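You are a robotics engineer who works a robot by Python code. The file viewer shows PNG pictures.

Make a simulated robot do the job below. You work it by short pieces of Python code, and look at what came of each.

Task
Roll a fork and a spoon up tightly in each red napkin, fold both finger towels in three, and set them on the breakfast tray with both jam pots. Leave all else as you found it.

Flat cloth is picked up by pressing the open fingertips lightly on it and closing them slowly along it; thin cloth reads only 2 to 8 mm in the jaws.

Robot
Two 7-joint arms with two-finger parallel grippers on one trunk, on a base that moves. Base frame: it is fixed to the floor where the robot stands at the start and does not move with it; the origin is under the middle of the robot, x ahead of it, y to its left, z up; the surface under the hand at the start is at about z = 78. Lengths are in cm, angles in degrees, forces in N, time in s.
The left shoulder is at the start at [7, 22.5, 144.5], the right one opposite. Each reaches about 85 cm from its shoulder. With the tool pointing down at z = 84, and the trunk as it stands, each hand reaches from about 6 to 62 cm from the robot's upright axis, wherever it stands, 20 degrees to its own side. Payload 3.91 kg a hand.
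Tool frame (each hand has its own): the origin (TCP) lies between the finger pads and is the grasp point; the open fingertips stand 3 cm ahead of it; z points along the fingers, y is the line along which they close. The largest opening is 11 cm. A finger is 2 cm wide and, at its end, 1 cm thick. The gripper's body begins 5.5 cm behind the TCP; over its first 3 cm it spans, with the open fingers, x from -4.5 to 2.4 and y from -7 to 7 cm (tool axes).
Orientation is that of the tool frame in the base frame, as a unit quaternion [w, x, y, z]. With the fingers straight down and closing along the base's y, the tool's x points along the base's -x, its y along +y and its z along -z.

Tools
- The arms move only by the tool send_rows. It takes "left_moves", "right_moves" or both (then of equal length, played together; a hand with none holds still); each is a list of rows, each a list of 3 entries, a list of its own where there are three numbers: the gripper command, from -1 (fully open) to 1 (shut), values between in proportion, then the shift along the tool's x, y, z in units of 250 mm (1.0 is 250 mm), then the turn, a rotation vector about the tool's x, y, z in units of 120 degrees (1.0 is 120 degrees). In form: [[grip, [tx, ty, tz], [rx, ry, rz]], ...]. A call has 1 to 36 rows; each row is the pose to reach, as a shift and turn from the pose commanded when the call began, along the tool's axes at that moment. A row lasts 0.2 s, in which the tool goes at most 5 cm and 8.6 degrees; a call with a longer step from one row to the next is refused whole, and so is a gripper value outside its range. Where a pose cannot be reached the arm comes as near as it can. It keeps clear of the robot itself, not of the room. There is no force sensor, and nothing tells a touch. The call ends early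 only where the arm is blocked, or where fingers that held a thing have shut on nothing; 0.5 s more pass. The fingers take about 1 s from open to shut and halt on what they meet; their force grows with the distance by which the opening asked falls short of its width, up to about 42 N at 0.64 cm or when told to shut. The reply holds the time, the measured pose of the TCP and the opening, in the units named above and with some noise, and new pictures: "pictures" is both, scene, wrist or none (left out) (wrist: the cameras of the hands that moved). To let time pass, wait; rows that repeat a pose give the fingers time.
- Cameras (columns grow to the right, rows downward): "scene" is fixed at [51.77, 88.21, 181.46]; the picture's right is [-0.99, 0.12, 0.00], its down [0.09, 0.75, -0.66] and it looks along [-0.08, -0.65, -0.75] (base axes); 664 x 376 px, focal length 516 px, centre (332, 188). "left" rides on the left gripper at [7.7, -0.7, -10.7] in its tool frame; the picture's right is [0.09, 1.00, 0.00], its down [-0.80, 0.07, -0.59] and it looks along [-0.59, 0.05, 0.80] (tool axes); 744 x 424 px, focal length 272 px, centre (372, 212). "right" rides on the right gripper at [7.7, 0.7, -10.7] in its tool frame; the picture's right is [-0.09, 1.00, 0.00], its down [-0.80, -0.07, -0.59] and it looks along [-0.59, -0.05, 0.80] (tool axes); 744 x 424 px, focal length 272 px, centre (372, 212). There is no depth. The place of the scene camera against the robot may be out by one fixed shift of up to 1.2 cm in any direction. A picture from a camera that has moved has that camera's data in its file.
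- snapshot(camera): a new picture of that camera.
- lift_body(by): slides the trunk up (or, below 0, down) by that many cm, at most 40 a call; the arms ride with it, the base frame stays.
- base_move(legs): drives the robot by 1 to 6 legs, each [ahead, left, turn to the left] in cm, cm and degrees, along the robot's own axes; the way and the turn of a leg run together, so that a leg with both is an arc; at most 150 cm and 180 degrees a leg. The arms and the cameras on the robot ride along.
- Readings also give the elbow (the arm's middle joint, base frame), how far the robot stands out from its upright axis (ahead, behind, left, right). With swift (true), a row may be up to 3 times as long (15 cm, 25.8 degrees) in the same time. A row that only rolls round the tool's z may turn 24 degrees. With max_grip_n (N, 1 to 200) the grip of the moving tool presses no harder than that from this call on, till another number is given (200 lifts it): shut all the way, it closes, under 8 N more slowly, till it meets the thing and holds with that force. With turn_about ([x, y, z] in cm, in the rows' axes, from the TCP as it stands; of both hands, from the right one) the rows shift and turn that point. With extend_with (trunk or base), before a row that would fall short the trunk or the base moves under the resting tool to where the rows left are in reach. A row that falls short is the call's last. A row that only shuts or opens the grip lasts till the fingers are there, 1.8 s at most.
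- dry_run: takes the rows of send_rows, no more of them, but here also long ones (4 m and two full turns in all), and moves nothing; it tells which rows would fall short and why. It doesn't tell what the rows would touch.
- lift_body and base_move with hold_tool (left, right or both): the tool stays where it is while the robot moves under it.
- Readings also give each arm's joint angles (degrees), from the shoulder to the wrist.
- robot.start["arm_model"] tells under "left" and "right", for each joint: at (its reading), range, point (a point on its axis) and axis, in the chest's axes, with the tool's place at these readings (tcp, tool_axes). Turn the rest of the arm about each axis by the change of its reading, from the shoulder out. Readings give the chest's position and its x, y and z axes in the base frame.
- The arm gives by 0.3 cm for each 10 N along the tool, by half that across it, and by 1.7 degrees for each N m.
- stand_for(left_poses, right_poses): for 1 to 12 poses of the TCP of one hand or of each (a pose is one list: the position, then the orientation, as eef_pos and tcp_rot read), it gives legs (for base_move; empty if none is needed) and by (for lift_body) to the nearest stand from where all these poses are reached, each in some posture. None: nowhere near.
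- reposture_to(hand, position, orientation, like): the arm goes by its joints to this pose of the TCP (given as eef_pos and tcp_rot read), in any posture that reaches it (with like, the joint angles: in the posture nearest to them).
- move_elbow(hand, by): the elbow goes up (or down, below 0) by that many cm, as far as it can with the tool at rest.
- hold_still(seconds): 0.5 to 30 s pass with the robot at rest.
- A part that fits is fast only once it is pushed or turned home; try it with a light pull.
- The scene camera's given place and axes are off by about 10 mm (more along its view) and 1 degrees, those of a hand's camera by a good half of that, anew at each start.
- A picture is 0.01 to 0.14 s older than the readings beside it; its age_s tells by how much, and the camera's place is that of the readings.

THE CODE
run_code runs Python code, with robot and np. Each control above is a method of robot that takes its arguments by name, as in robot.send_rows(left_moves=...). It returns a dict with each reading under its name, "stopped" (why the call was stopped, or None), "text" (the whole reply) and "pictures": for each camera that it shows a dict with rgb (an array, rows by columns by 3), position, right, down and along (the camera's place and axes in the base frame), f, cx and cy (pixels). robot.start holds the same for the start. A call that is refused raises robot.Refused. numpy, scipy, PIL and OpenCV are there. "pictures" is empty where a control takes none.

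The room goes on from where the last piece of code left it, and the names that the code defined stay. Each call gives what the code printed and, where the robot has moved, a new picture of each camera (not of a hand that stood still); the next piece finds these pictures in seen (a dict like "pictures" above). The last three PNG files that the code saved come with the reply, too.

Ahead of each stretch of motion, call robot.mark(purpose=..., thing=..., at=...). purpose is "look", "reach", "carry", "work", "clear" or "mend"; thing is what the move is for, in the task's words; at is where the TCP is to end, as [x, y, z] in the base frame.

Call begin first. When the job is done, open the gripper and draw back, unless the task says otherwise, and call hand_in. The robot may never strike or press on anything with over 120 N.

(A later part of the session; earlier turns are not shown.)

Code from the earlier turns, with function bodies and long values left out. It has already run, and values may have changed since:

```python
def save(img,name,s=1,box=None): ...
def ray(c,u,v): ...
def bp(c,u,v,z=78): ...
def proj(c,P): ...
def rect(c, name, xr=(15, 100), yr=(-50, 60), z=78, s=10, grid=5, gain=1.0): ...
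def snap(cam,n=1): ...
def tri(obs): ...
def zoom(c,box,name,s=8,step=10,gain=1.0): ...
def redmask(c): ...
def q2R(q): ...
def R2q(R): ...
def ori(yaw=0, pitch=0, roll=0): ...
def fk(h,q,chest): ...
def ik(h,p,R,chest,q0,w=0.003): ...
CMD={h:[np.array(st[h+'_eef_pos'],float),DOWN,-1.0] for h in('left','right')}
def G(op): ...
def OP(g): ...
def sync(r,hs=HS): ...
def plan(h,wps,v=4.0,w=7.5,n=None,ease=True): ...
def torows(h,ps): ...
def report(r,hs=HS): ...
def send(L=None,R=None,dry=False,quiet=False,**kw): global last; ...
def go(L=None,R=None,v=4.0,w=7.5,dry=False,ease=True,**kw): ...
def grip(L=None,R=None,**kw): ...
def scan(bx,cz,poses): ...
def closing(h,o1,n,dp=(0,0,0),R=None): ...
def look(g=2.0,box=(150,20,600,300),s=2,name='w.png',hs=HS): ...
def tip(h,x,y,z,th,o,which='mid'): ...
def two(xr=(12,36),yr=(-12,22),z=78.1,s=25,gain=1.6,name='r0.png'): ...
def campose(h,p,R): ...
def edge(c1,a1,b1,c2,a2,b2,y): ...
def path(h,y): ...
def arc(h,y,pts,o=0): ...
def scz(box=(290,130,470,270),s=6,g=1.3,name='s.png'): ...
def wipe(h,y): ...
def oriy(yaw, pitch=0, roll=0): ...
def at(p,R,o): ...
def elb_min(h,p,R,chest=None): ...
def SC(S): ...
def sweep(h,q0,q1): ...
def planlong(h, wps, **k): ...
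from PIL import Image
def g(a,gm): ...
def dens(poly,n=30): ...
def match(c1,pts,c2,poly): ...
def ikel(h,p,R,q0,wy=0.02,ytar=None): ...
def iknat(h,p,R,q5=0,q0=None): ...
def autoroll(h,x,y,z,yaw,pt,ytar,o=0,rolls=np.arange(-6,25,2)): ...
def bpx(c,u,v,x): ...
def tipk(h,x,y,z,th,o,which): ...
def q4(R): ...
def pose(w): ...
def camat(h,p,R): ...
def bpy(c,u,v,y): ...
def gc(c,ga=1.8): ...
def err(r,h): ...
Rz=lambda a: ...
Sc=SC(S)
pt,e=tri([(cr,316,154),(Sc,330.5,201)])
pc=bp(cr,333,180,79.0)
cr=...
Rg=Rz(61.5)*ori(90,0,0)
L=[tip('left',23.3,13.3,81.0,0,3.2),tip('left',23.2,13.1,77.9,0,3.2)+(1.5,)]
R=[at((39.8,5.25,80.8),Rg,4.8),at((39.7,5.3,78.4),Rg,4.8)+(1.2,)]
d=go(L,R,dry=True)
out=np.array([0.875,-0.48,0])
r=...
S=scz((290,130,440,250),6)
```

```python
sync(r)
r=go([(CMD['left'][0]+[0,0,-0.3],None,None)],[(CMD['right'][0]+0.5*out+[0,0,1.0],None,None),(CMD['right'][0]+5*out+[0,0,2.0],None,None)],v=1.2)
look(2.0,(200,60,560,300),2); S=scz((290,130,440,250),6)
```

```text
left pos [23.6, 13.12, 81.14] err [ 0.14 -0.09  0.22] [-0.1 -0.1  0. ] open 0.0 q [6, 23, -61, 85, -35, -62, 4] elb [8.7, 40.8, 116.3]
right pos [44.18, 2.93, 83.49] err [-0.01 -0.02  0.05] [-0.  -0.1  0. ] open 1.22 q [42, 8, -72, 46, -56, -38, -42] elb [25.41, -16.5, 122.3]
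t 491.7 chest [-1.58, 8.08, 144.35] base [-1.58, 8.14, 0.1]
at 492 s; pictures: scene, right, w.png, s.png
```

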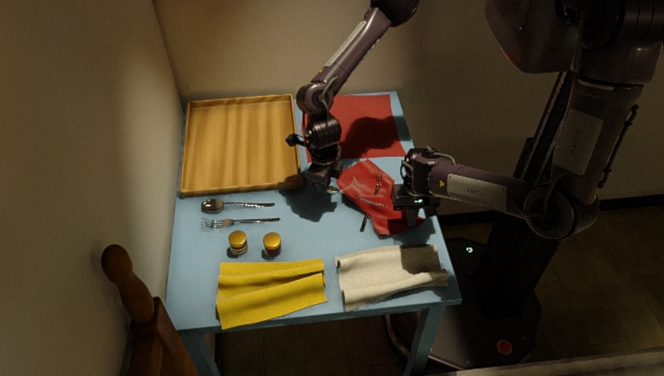

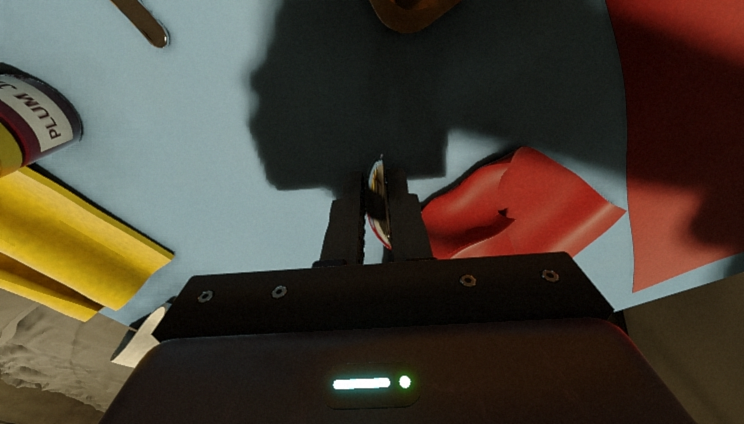

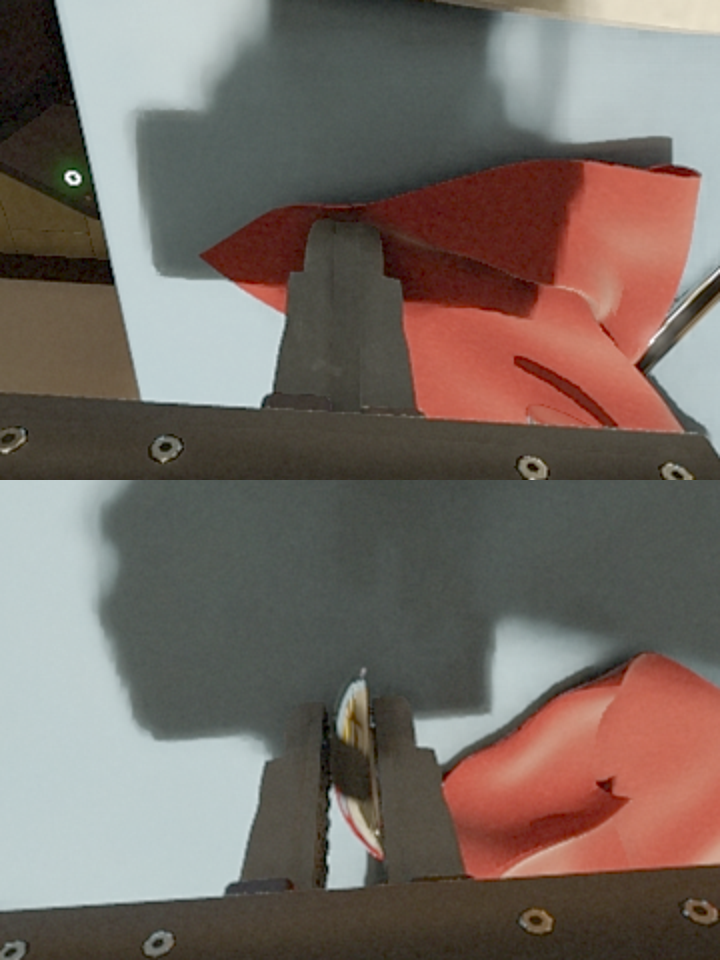

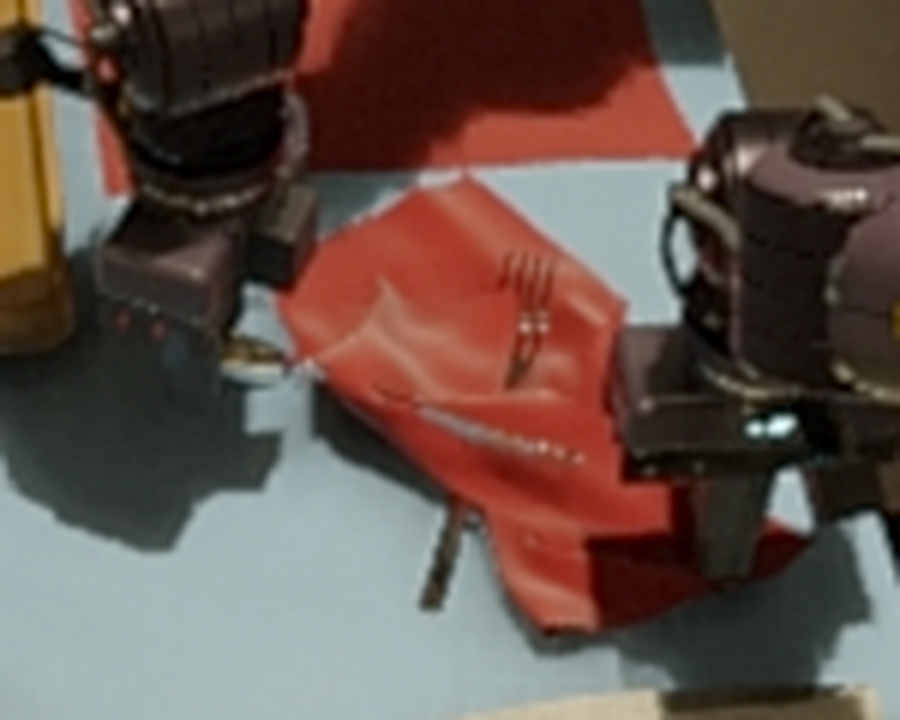

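```python
out=np.array([0.93,-0.36,0])
for i in range(3):
    r=go(None,[(CMD['right'][0]+2.2*out+[0,0,0.8],None,None)],v=1.0,ease=False,quiet=True)
    el,er=err(r,'left'),err(r,'right'); print(i,np.round(el,2),np.round(er,2),r['left_opening'],r['right_opening'])
    if np.linalg.norm(er)>0.3 or r['stopped'] or r['right_opening']<0.8: break
look(2.0,(200,60,560,300),2); S=scz((270,130,440,250),6)
```

```text
0 [ 0.14 -0.12  0.22] [ 0.02 -0.04  0.03] 0.0 1.22
1 [ 0.12 -0.12  0.22] [-0.03 -0.06  0.  ] 0.0 1.22
2 [ 0.16 -0.13  0.22] [-0.16  0.07 -0.03] 0.0 1.24
at 496 s; pictures: scene, right, w.png, s.png
```

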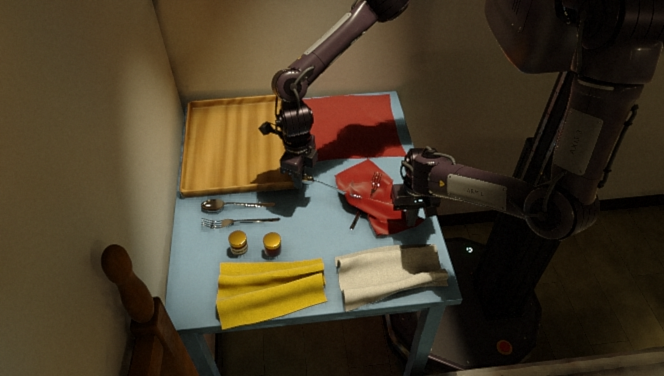

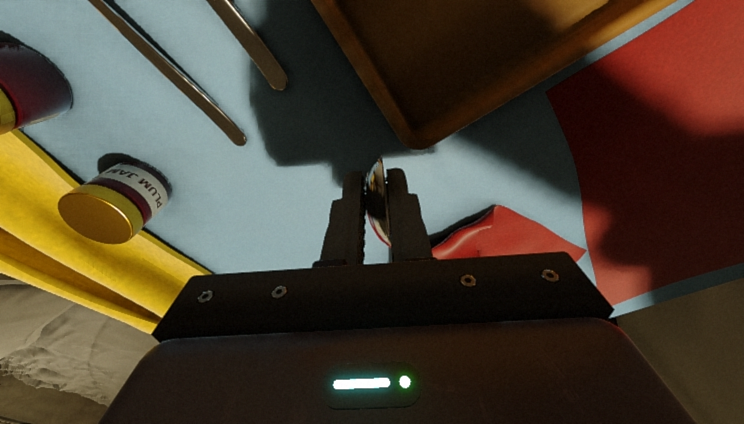

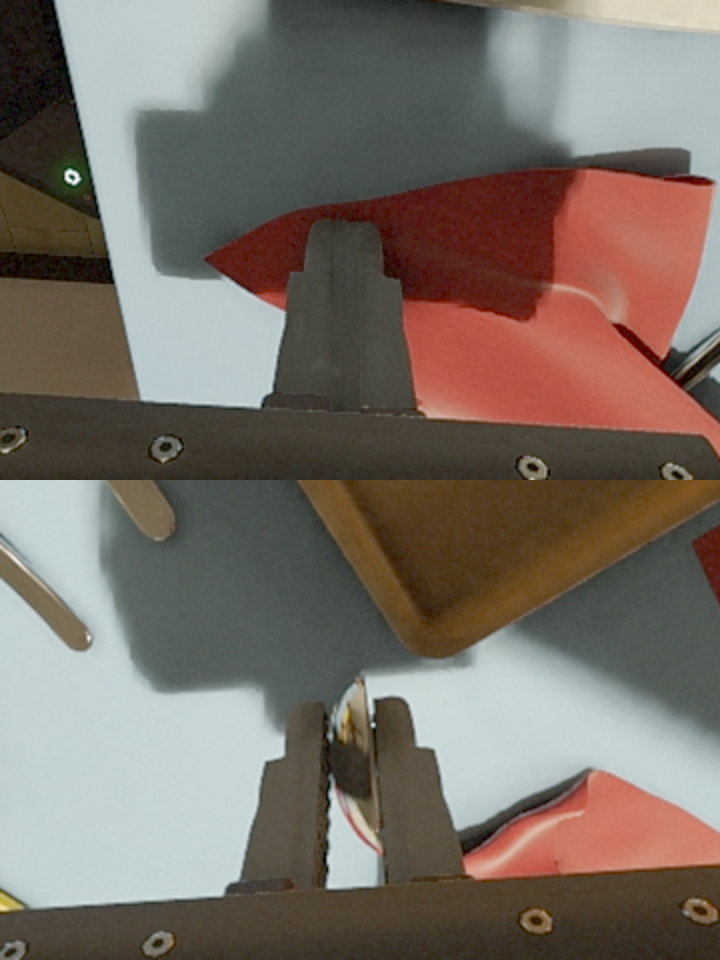

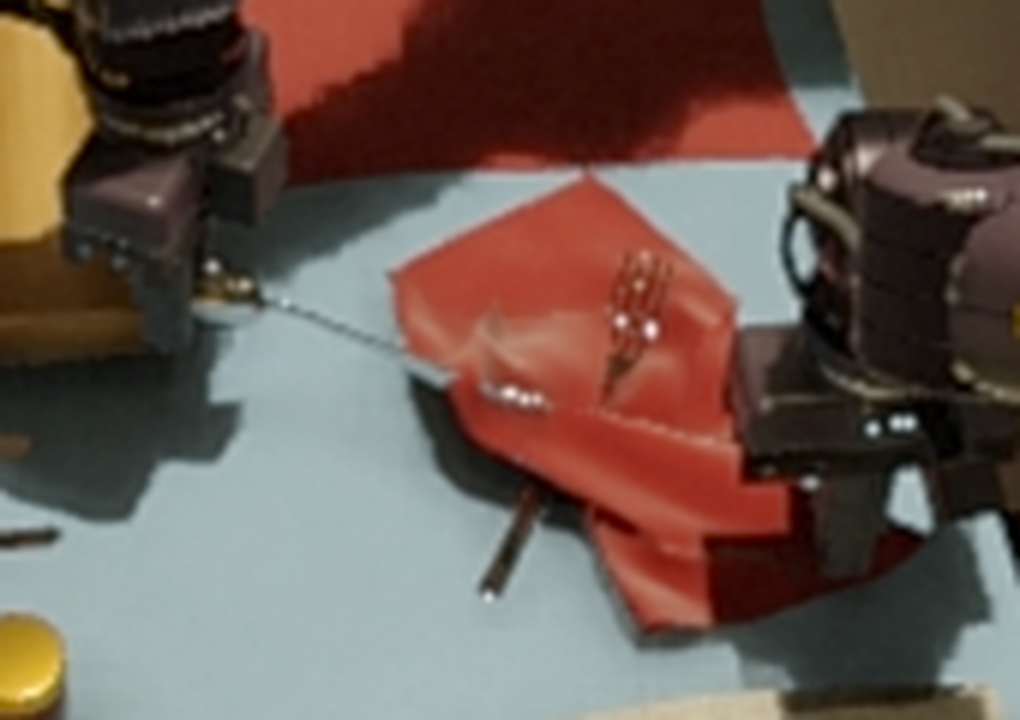

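```python
L=[(CMD['left'][0]+[-2.6,0.8,0],None,None)]
R=[(CMD['right'][0]+[2.2,-2.2,0.8],None,None)]
d=go(L,R,dry=True)
if 'every' in d['text']:
    r=go(L,R,v=1.0)
    S=scz((250,130,440,250),6)
```

```text
dry 2 every row is in reach
left pos [21.0, 13.92, 81.02] err [ 0.14 -0.09  0.1 ] [-0.1 -0.1  0. ] open 0.0 q [4, 26, -65, 88, -31, -61, 4] elb [7.8, 42.3, 116.8]
right pos [52.46, -1.67, 86.64] err [-0.06 -0.04  0.  ] [-0.  -0.1  0.1] open 1.22 q [52, 2, -69, 25, -58, -30, -54] elb [29.0, -13.8, 126.3]
t 498.5 chest [-1.49, 8.06, 144.35] base [-1.58, 8.14, 0.1]
at 498 s; pictures: scene, right, left, s.png
```

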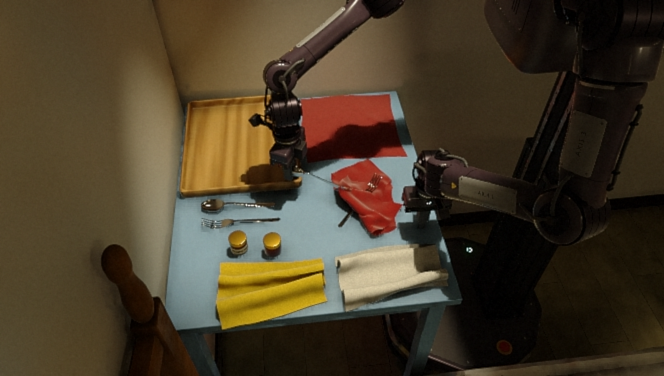

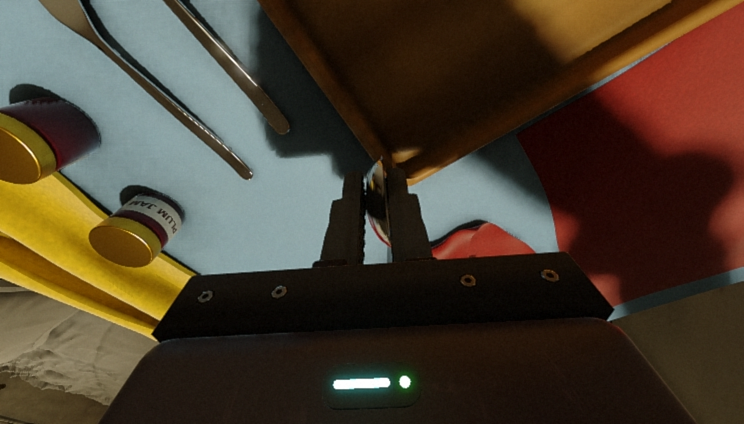

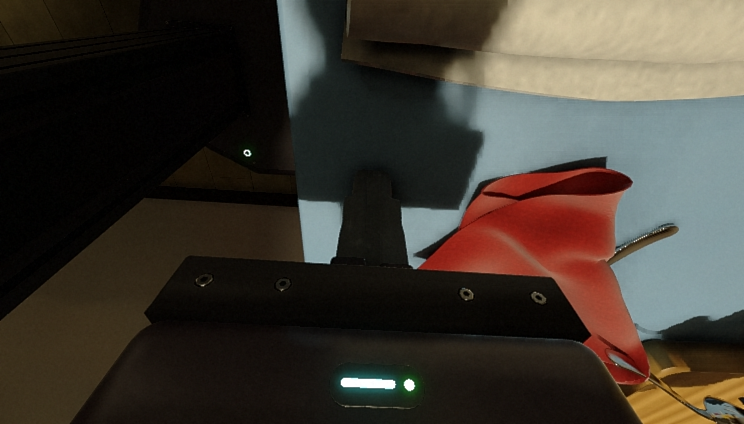

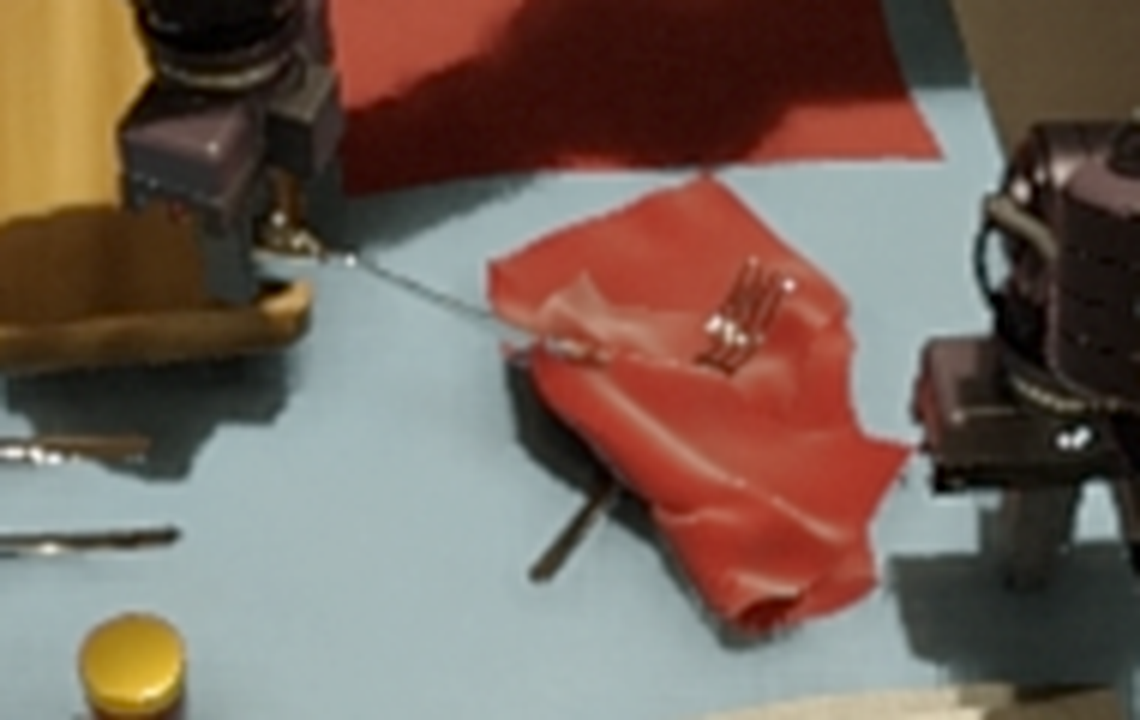

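```python
c=snap('left',2); print([np.round(bp(c,u_,v_,z_),1) for u_,v_,z_ in [(632,184,80),(480,192,79),(560,172,79),(415,270,78.5),(677,229,78.3)]])
L=[((21.5,14,84),None,2.0),((29.5,13.5,86.5),ori(-90),5.0)]
r=go(L,None,v=3.5)
cl=snap('left',3); S=snap('scene',4); Sc=SC(S)
a=rect(gc(cl),None,(18,46),(-8,22),79,24,2); b=rect(gc(Sc,1.3),None,(18,46),(-12,22),79.0,24,2)
Image.fromarray(np.hstack([a,b])).save('r.png')
```

```text
[array([33.8, 15.9, 80. ]), array([26.9, 14.3, 79. ]), array([30.7, 15.8, 79. ]), array([24.6,  7.1, 78.5]), array([40.9, 12.1, 78.3])]
left pos [29.47, 13.37, 86.45] err [-0.03 -0.13 -0.05] [ 0.1  0.1 -0.4] open 5.02 q [5, 17, -44, 87, -54, -71, 6] elb [8.8, 38.2, 115.5]
t 499.9 chest [-1.44, 8.05, 144.34] base [-1.58, 8.14, 0.1]
at 500 s; pictures: scene, left, r.png
```

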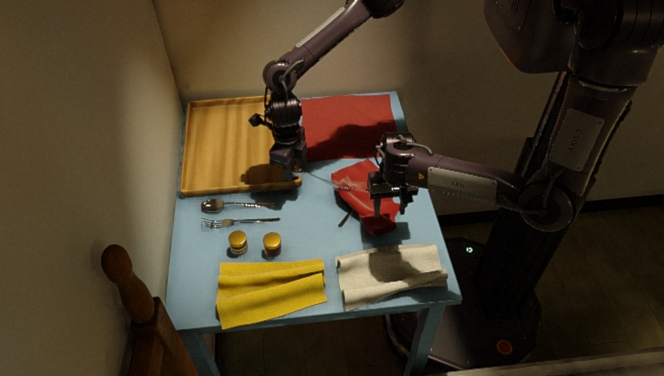

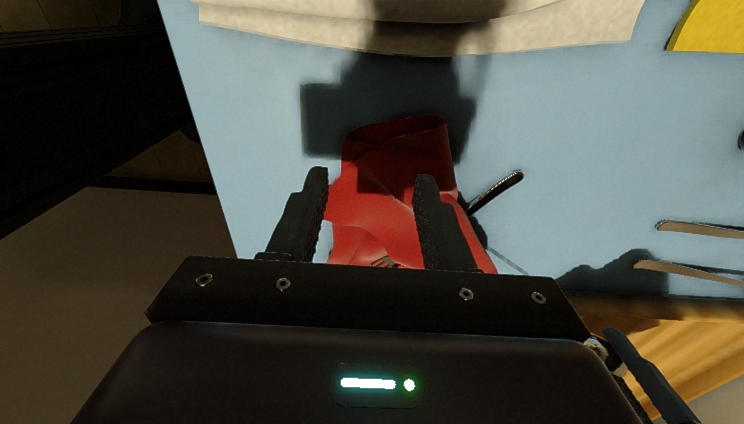

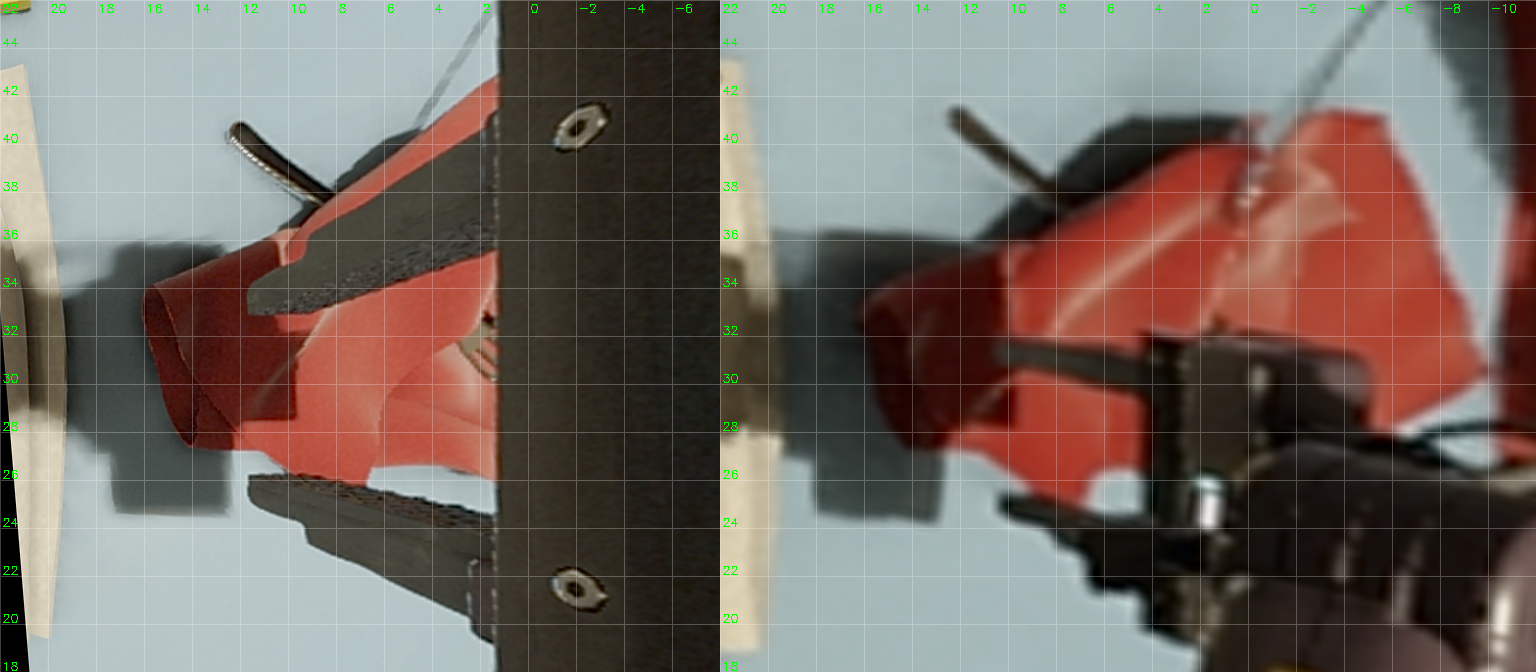

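```python
r=go([tip('left',31.2,12.7,81.5,0,8.8),tip('left',31.2,12.7,77.92,0,8.8)+(1.5,)],None,v=3)
r=grip(L=0,max_grip_n=30)
if r['left_opening']>0.1:
    r=go([((30.5,12.4,82.5),None,None),((26.8,10.5,84.0),None,None)],None,v=1.5)
    print(np.round(err(r,'right'),2),r['right_opening'])
    S=scz((250,130,440,250),6)
```

```text
left pos [31.2, 12.62, 81.01] err [ 0.   -0.08  0.09] [ 0.  -0.   0.2] open 8.84 q [12, 15, -54, 73, -41, -61, 0] elb [12.1, 37.0, 115.9]
t 501.3 chest [-1.56, 8.08, 144.36] base [-1.58, 8.14, 0.1]
left pos [31.19, 12.65, 81.01] err [-0.01 -0.05  0.09] [ 0. -0. -0.] open 1.21 q [12, 16, -54, 73, -41, -61, 0] elb [12.1, 37.0, 115.9]
t 504.5 chest [-1.53, 8.06, 144.35] base [-1.58, 8.14, 0.1]
left pos [26.77, 10.47, 83.94] err [-0.03 -0.03 -0.06] [ 0.1  0.1 -0. ] open 1.21 q [6, 17, -54, 84, -43, -68, 5] elb [9.3, 37.6, 115.5]
t 506.1 chest [-1.51, 8.05, 144.34] base [-1.58, 8.14, 0.1]
[-0.1  -0.04  0.02] 1.21
at 506 s; pictures: scene, left, s.png
```

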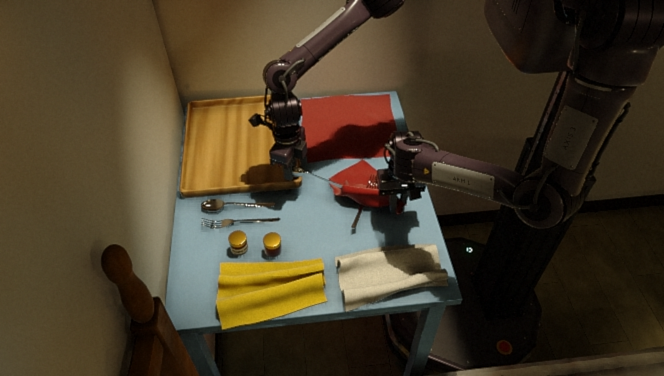

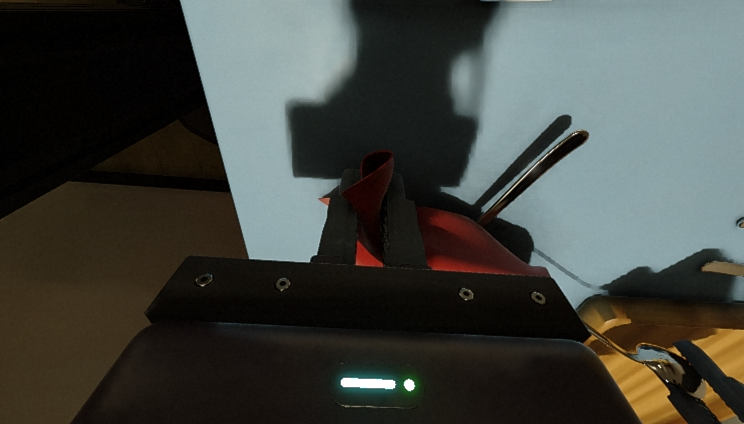

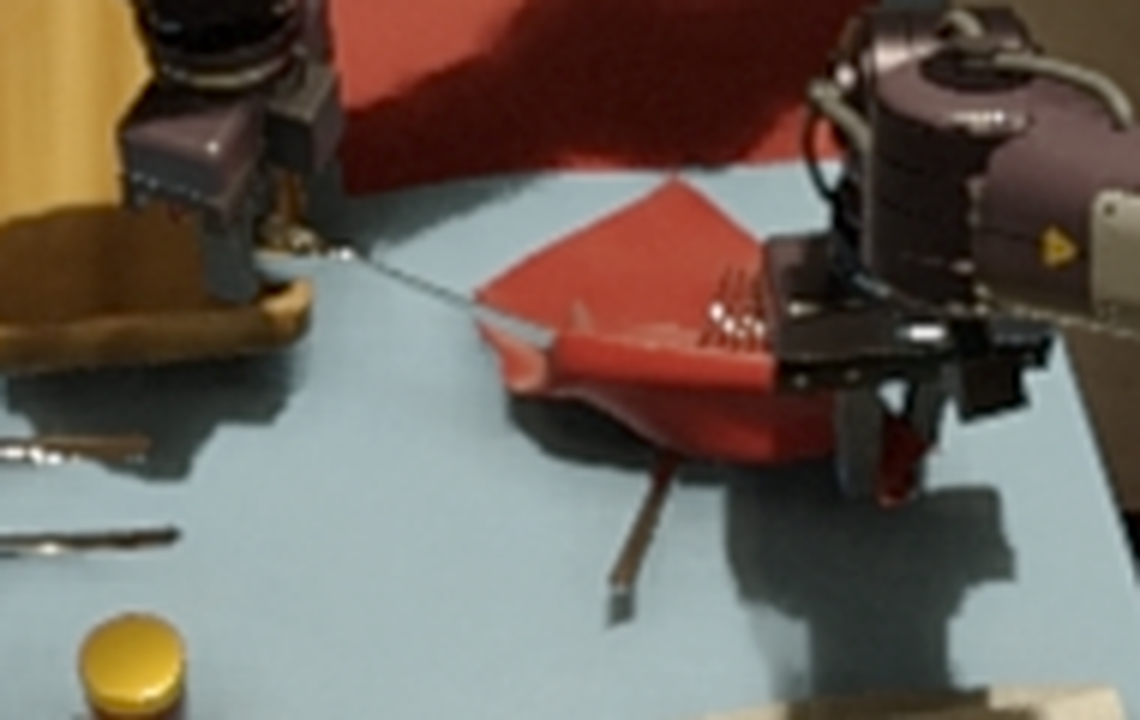

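```python
for i in range(2):
    r=go([(CMD['left'][0]+[-2.2,0.9,0],None,None)],None,v=1.0,ease=False,quiet=True)
    el,er=err(r,'left'),err(r,'right'); print(i,np.round(el,2),np.round(er,2),r['left_opening'],r['right_opening'])
    if np.linalg.norm(er)>0.35 or r['stopped'] or r['right_opening']<0.8: break
S=scz((250,130,440,250),6)
```

```text
0 [ 0.02 -0.08  0.04] [-0.15 -0.    0.02] 1.21 1.21
1 [-0.   -0.04 -0.06] [-0.09 -0.04  0.03] 1.21 1.21
at 509 s; pictures: scene, left, s.png
```

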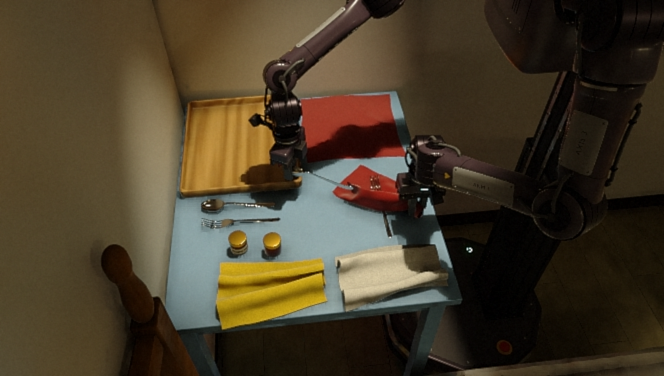

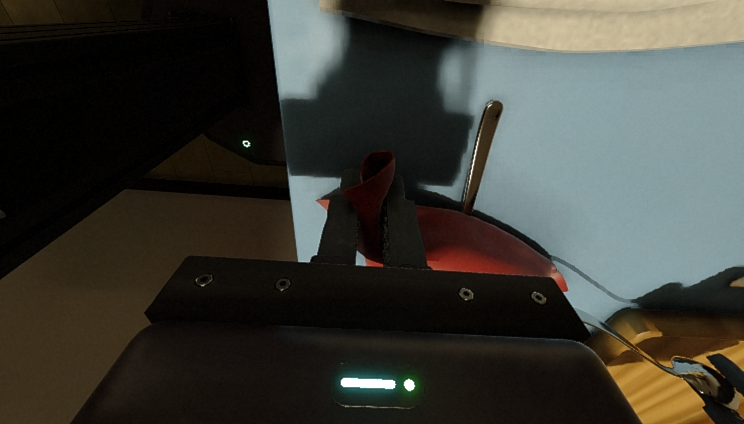

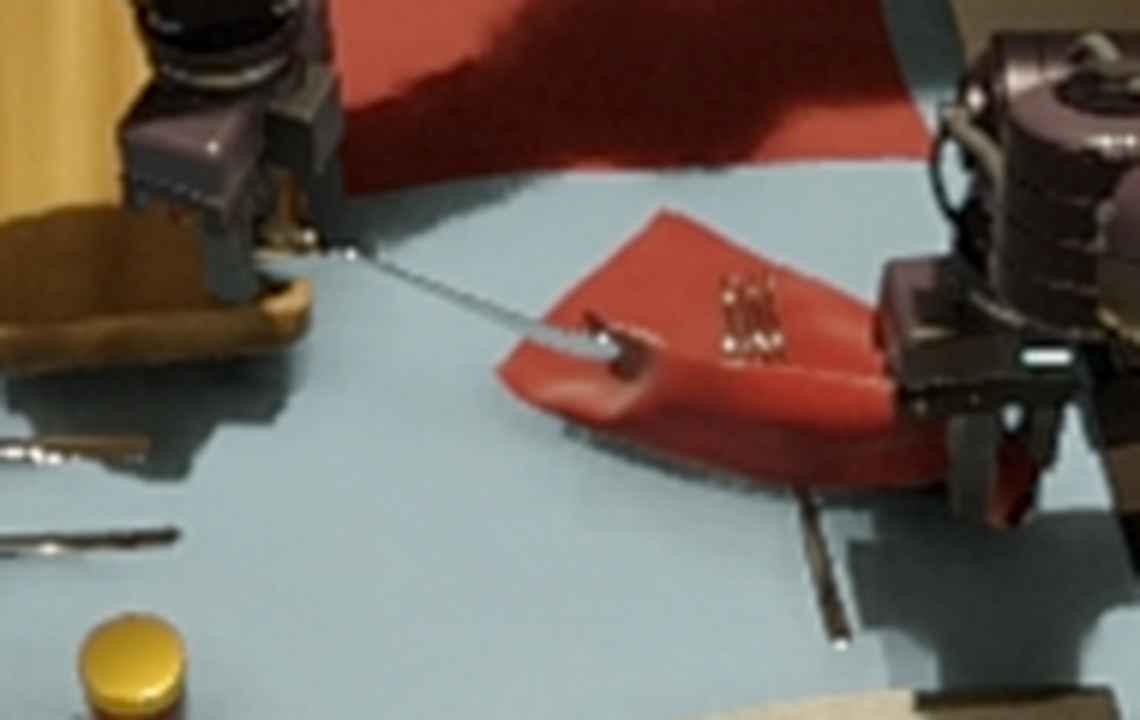

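```python
robot.mark(purpose='mend',thing='spoon',at=[51,2.8,81.5])
R=[((51.8,-0.5,88.5),Rz(52)*ori(90),None),((51.0,2.6,85.0),ori(84),None),((50.9,2.8,81.55),ori(82,3),None,1.5)]
d=go(None,R,dry=True)
if 'every' in d['text']:
    r=go(None,R,v=3,w=7)
    S=scz((250,130,440,260),6)
```

```text
dry 14 every row is in reach
right pos [50.91, 2.72, 81.56] err [ 0.01 -0.08  0.01] [ 0.  -0.4  0.2] open 1.21 q [44, -12, -22, 7, -13, -53, -48] elb [26.6, -7.3, 124.7]
t 512.9 chest [-1.54, 8.12, 144.34] base [-1.58, 8.14, 0.1]
at 513 s; pictures: scene, right, s.png
```

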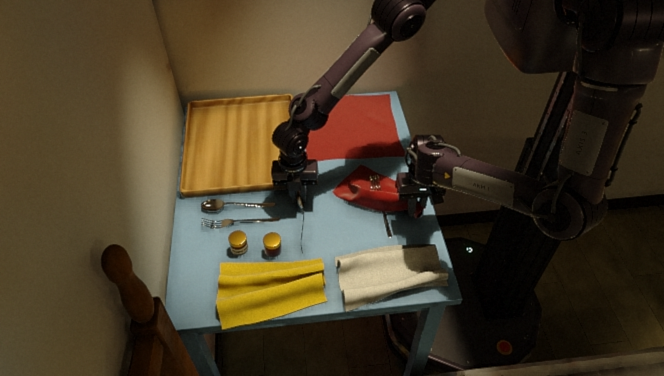

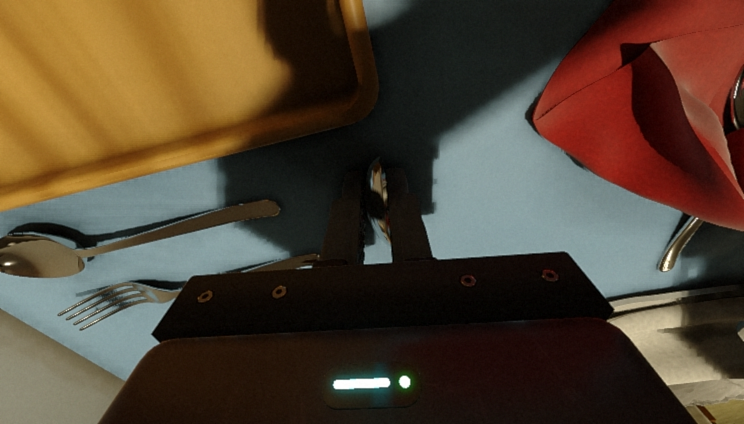

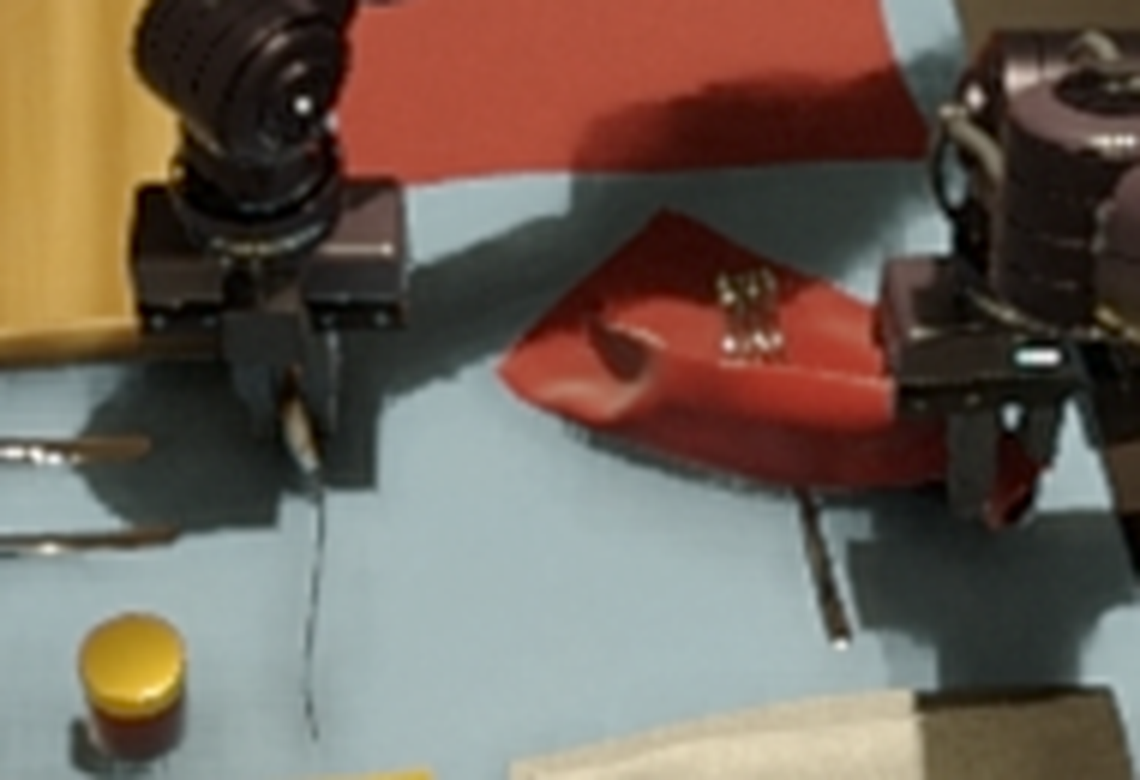

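```python
r=go(None,[((50.9,2.8,81.55),None,3.5),((50.9,2.8,81.55),None,5.4)],ease=False,quiet=True)
robot.mark(purpose='mend',thing='fork',at=[31.5,-2,87])
R=[((50.3,2.6,85.5),ori(84),5.2,2.5),((40,-1.0,88.0),ori(92),4.5),((31.8,-2.5,87.5),ori(98),4.0)]
d=go(None,R,dry=True)
if 'every' in d['text']:
    r=go(None,R,v=4,w=7)
    cr=snap('right',3); zoom(gc(cr,2.2),(270,90,490,280),'b.png',5); S=scz((250,130,440,260),6)
```

```text
dry 8 every row is in reach
right pos [31.78, -2.53, 87.48] err [-0.02 -0.03 -0.02] [ 0.3 -0.1  0. ] open 4.01 q [-5, 14, -25, 92, -48, -76, -25] elb [4.1, -21.0, 115.0]
t 516.8 chest [-1.72, 8.04, 144.31] base [-1.58, 8.14, 0.1]
at 517 s; pictures: scene, right, b.png, s.png
```

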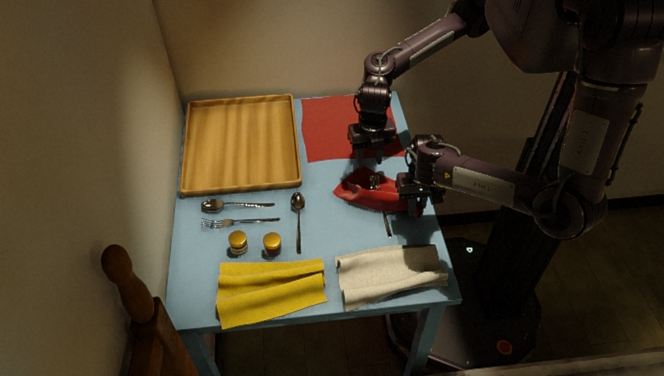

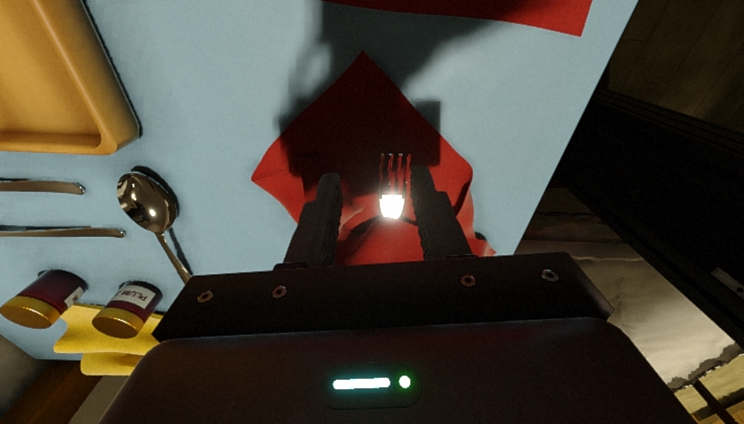

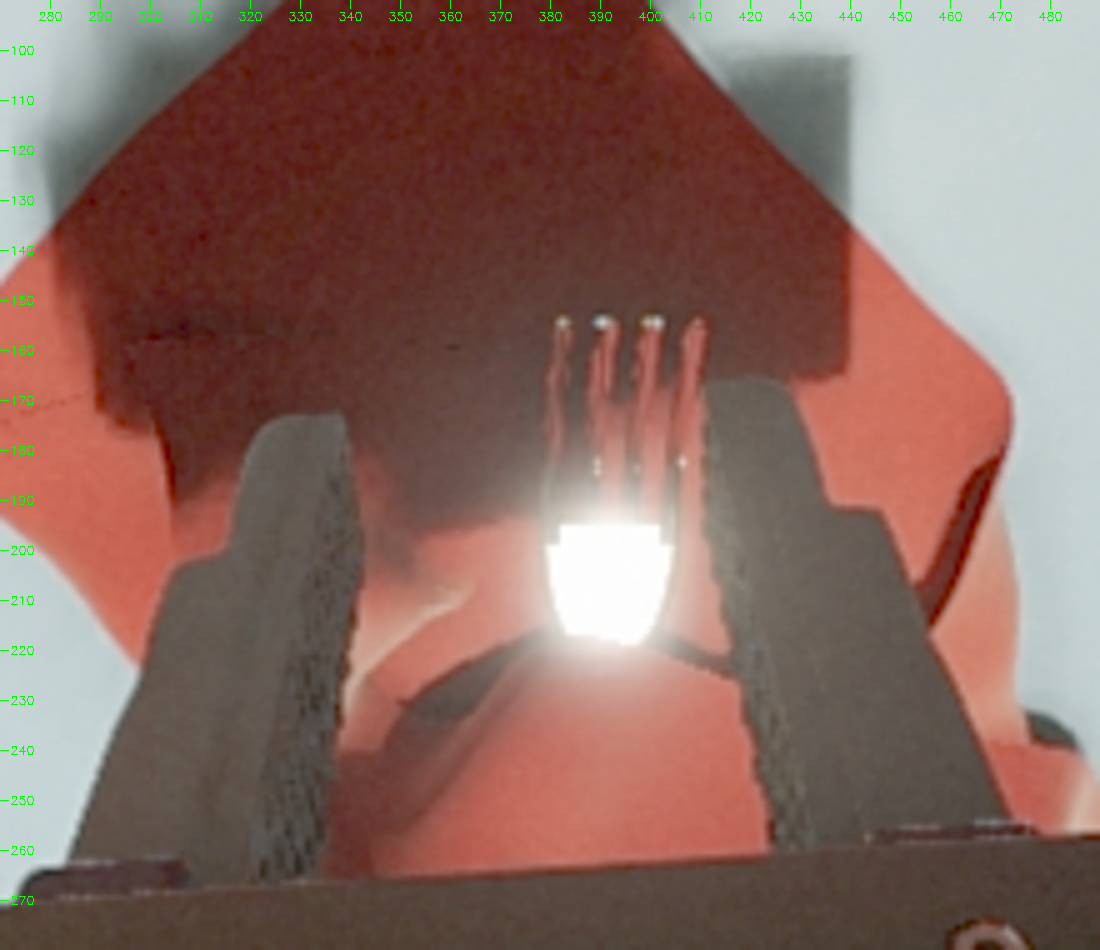

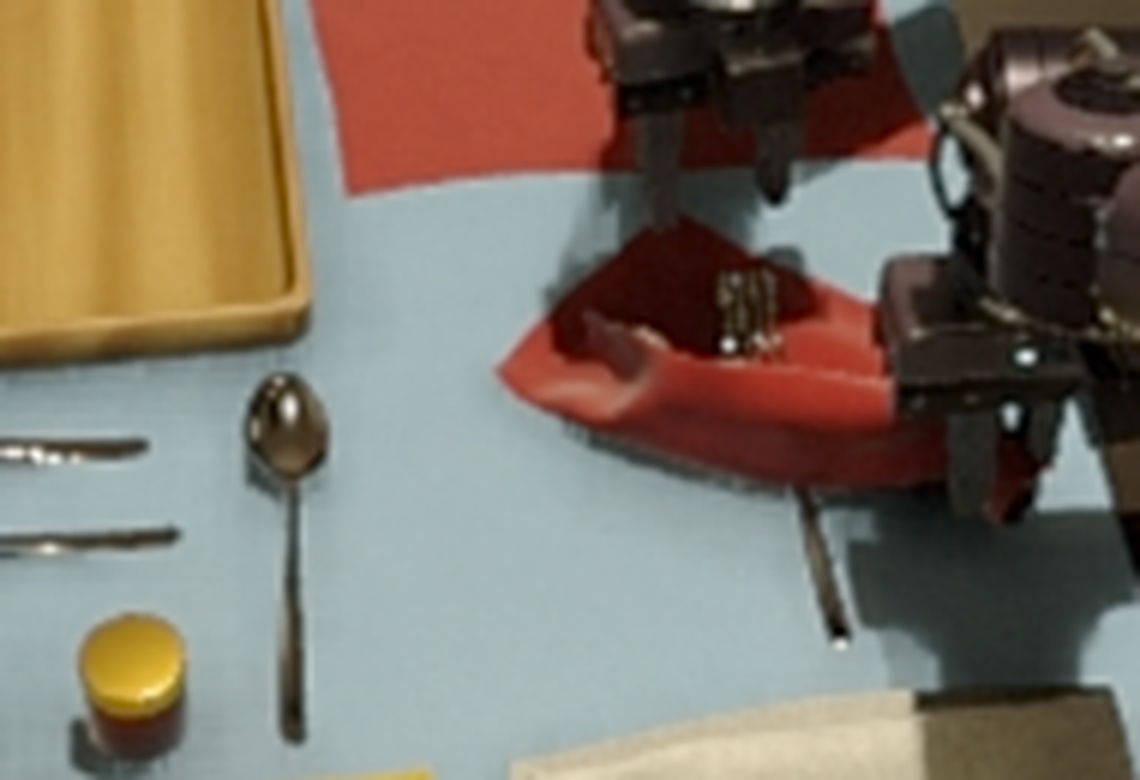

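```python
Sc=SC(S); cl=snap('left',2)
pt,e=tri([(cr,396,154),(Sc,374.5,175.3)]); print(np.round(pt,2),e)
pe,e=tri([(cl,494,100),(Sc,390,237)]); print(np.round(pe,2),e)
for z in (78.5,79,79.5): print(np.round(bp(cr,396,154,z),2),np.round(bp(cr,393,195,z),2),np.round(bp(cr,390,219,z),2))
```

```text
[30.08 -2.26 80.6 ] [array([0.5, 0.1]), array([-0.1,  0. ])]
[29.17 16.39 78.11] [array([0.9, 2. ]), array([0.4, 0.4])]
[29.87 -1.31 78.5 ] [29.73  2.51 78.5 ] [29.75  5.16 78.5 ]
[29.93 -1.54 79.  ] [29.79  2.18 79.  ] [29.81  4.76 79.  ]
[29.98 -1.77 79.5 ] [29.85  1.86 79.5 ] [29.87  4.37 79.5 ]
at 517 s; pictures: none, as the robot has not moved
```

```python
Rg=ori(92.8)
r=go(None,[at((30.0,-0.6,82.0),Rg,3.6),at((30.0,-0.5,79.3),Rg,3.6)+(1.2,)],v=2.5)
c=snap('right',2); a=zoom(gc(c,2.2),(290,100,470,280),None,4)
r=grip(R=0,max_grip_n=15)
if r['stopped']: sync(r)
c=snap('right',2); b=zoom(gc(c,2.2),(290,100,470,280),None,4); Image.fromarray(np.hstack([a,b])).save('b.png')
```

```text
right pos [29.97, -0.54, 82.32] err [-0.03 -0.04  0.02] [0.2 0.  0.1] open 3.62 q [-2, 17, -38, 83, -34, -67, -22] elb [5.7, -22.1, 115.2]
t 518.3 chest [-1.72, 8.04, 144.31] base [-1.58, 8.14, 0.1]
right pos [29.96, -0.52, 82.25] err [-0.04 -0.02 -0.05] [ 0.2 -0.1  0.1] open 2.36 q [-2, 17, -38, 83, -33, -67, -22] elb [5.8, -22.1, 115.3]
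t 519.9 chest [-1.73, 8.04, 144.31] base [-1.58, 8.14, 0.1]
at 520 s; pictures: scene, right, b.png
```

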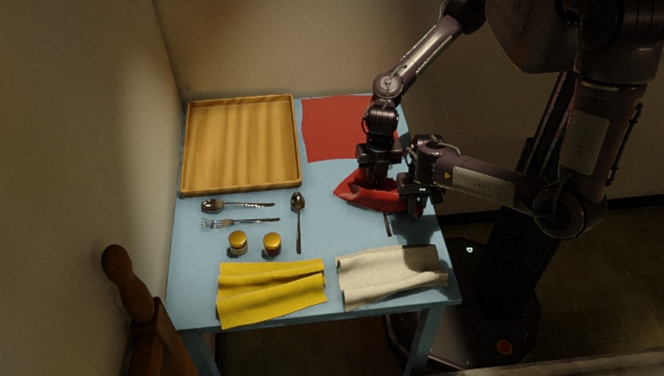

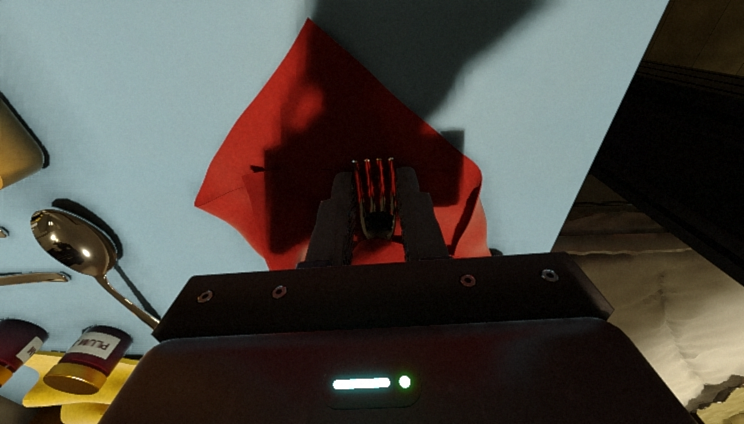

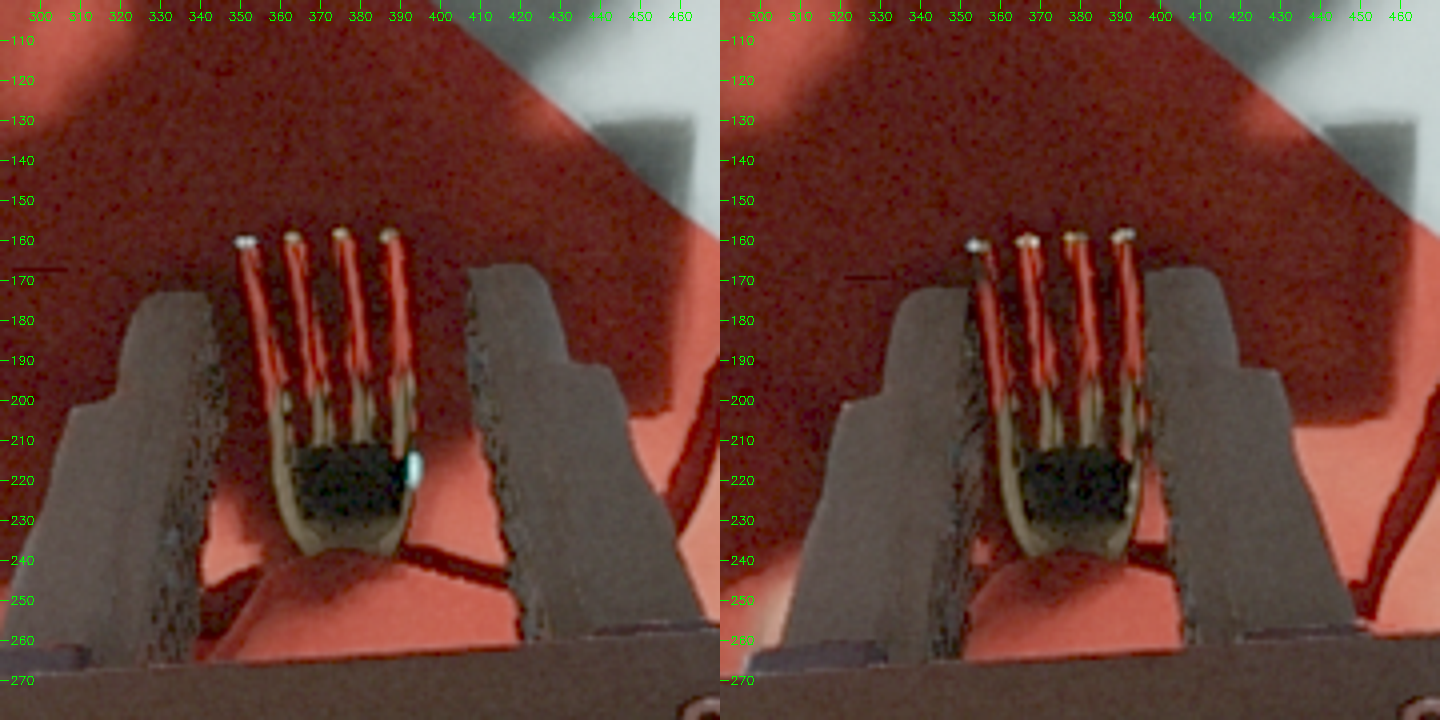

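```python
steps=[((25.0,14.0,85.0),(30.2,-3.0,83.2)),((27.5,15.5,85.0),(30.6,-6.0,83.6)),((28.5,16.8,85.0),(31.2,-8.5,84.0))]
for pl_,pr_ in steps:
    r=go([(pl_,None,None)],[(pr_,None,None)],v=1.2,ease=False,quiet=True)
    el,er=err(r,'left'),err(r,'right'); print(np.round(el,2),np.round(er,2),r['left_opening'],r['right_opening'],r['right_elbow'])
    if np.linalg.norm(er)>0.3 or r['stopped'] or r['right_opening']<1.5: break
look(2.0,(200,60,560,300),2); S=scz((290,120,440,260),6)
```

```text
[ 0.   -0.11 -0.02] [-0.02 -0.07 -0.01] 1.21 2.36 [4.7, -23.1, 115.5]
[ 0.02 -0.11 -0.03] [-0.1  -0.07 -0.07] 1.21 2.36 [4.0, -24.2, 115.9]
[ 0.01 -0.16 -0.07] [-0.08 -0.04 -0.01] 1.21 2.36 [3.7, -24.9, 116.2]
at 523 s; pictures: scene, right, left, w.png, s.png
```

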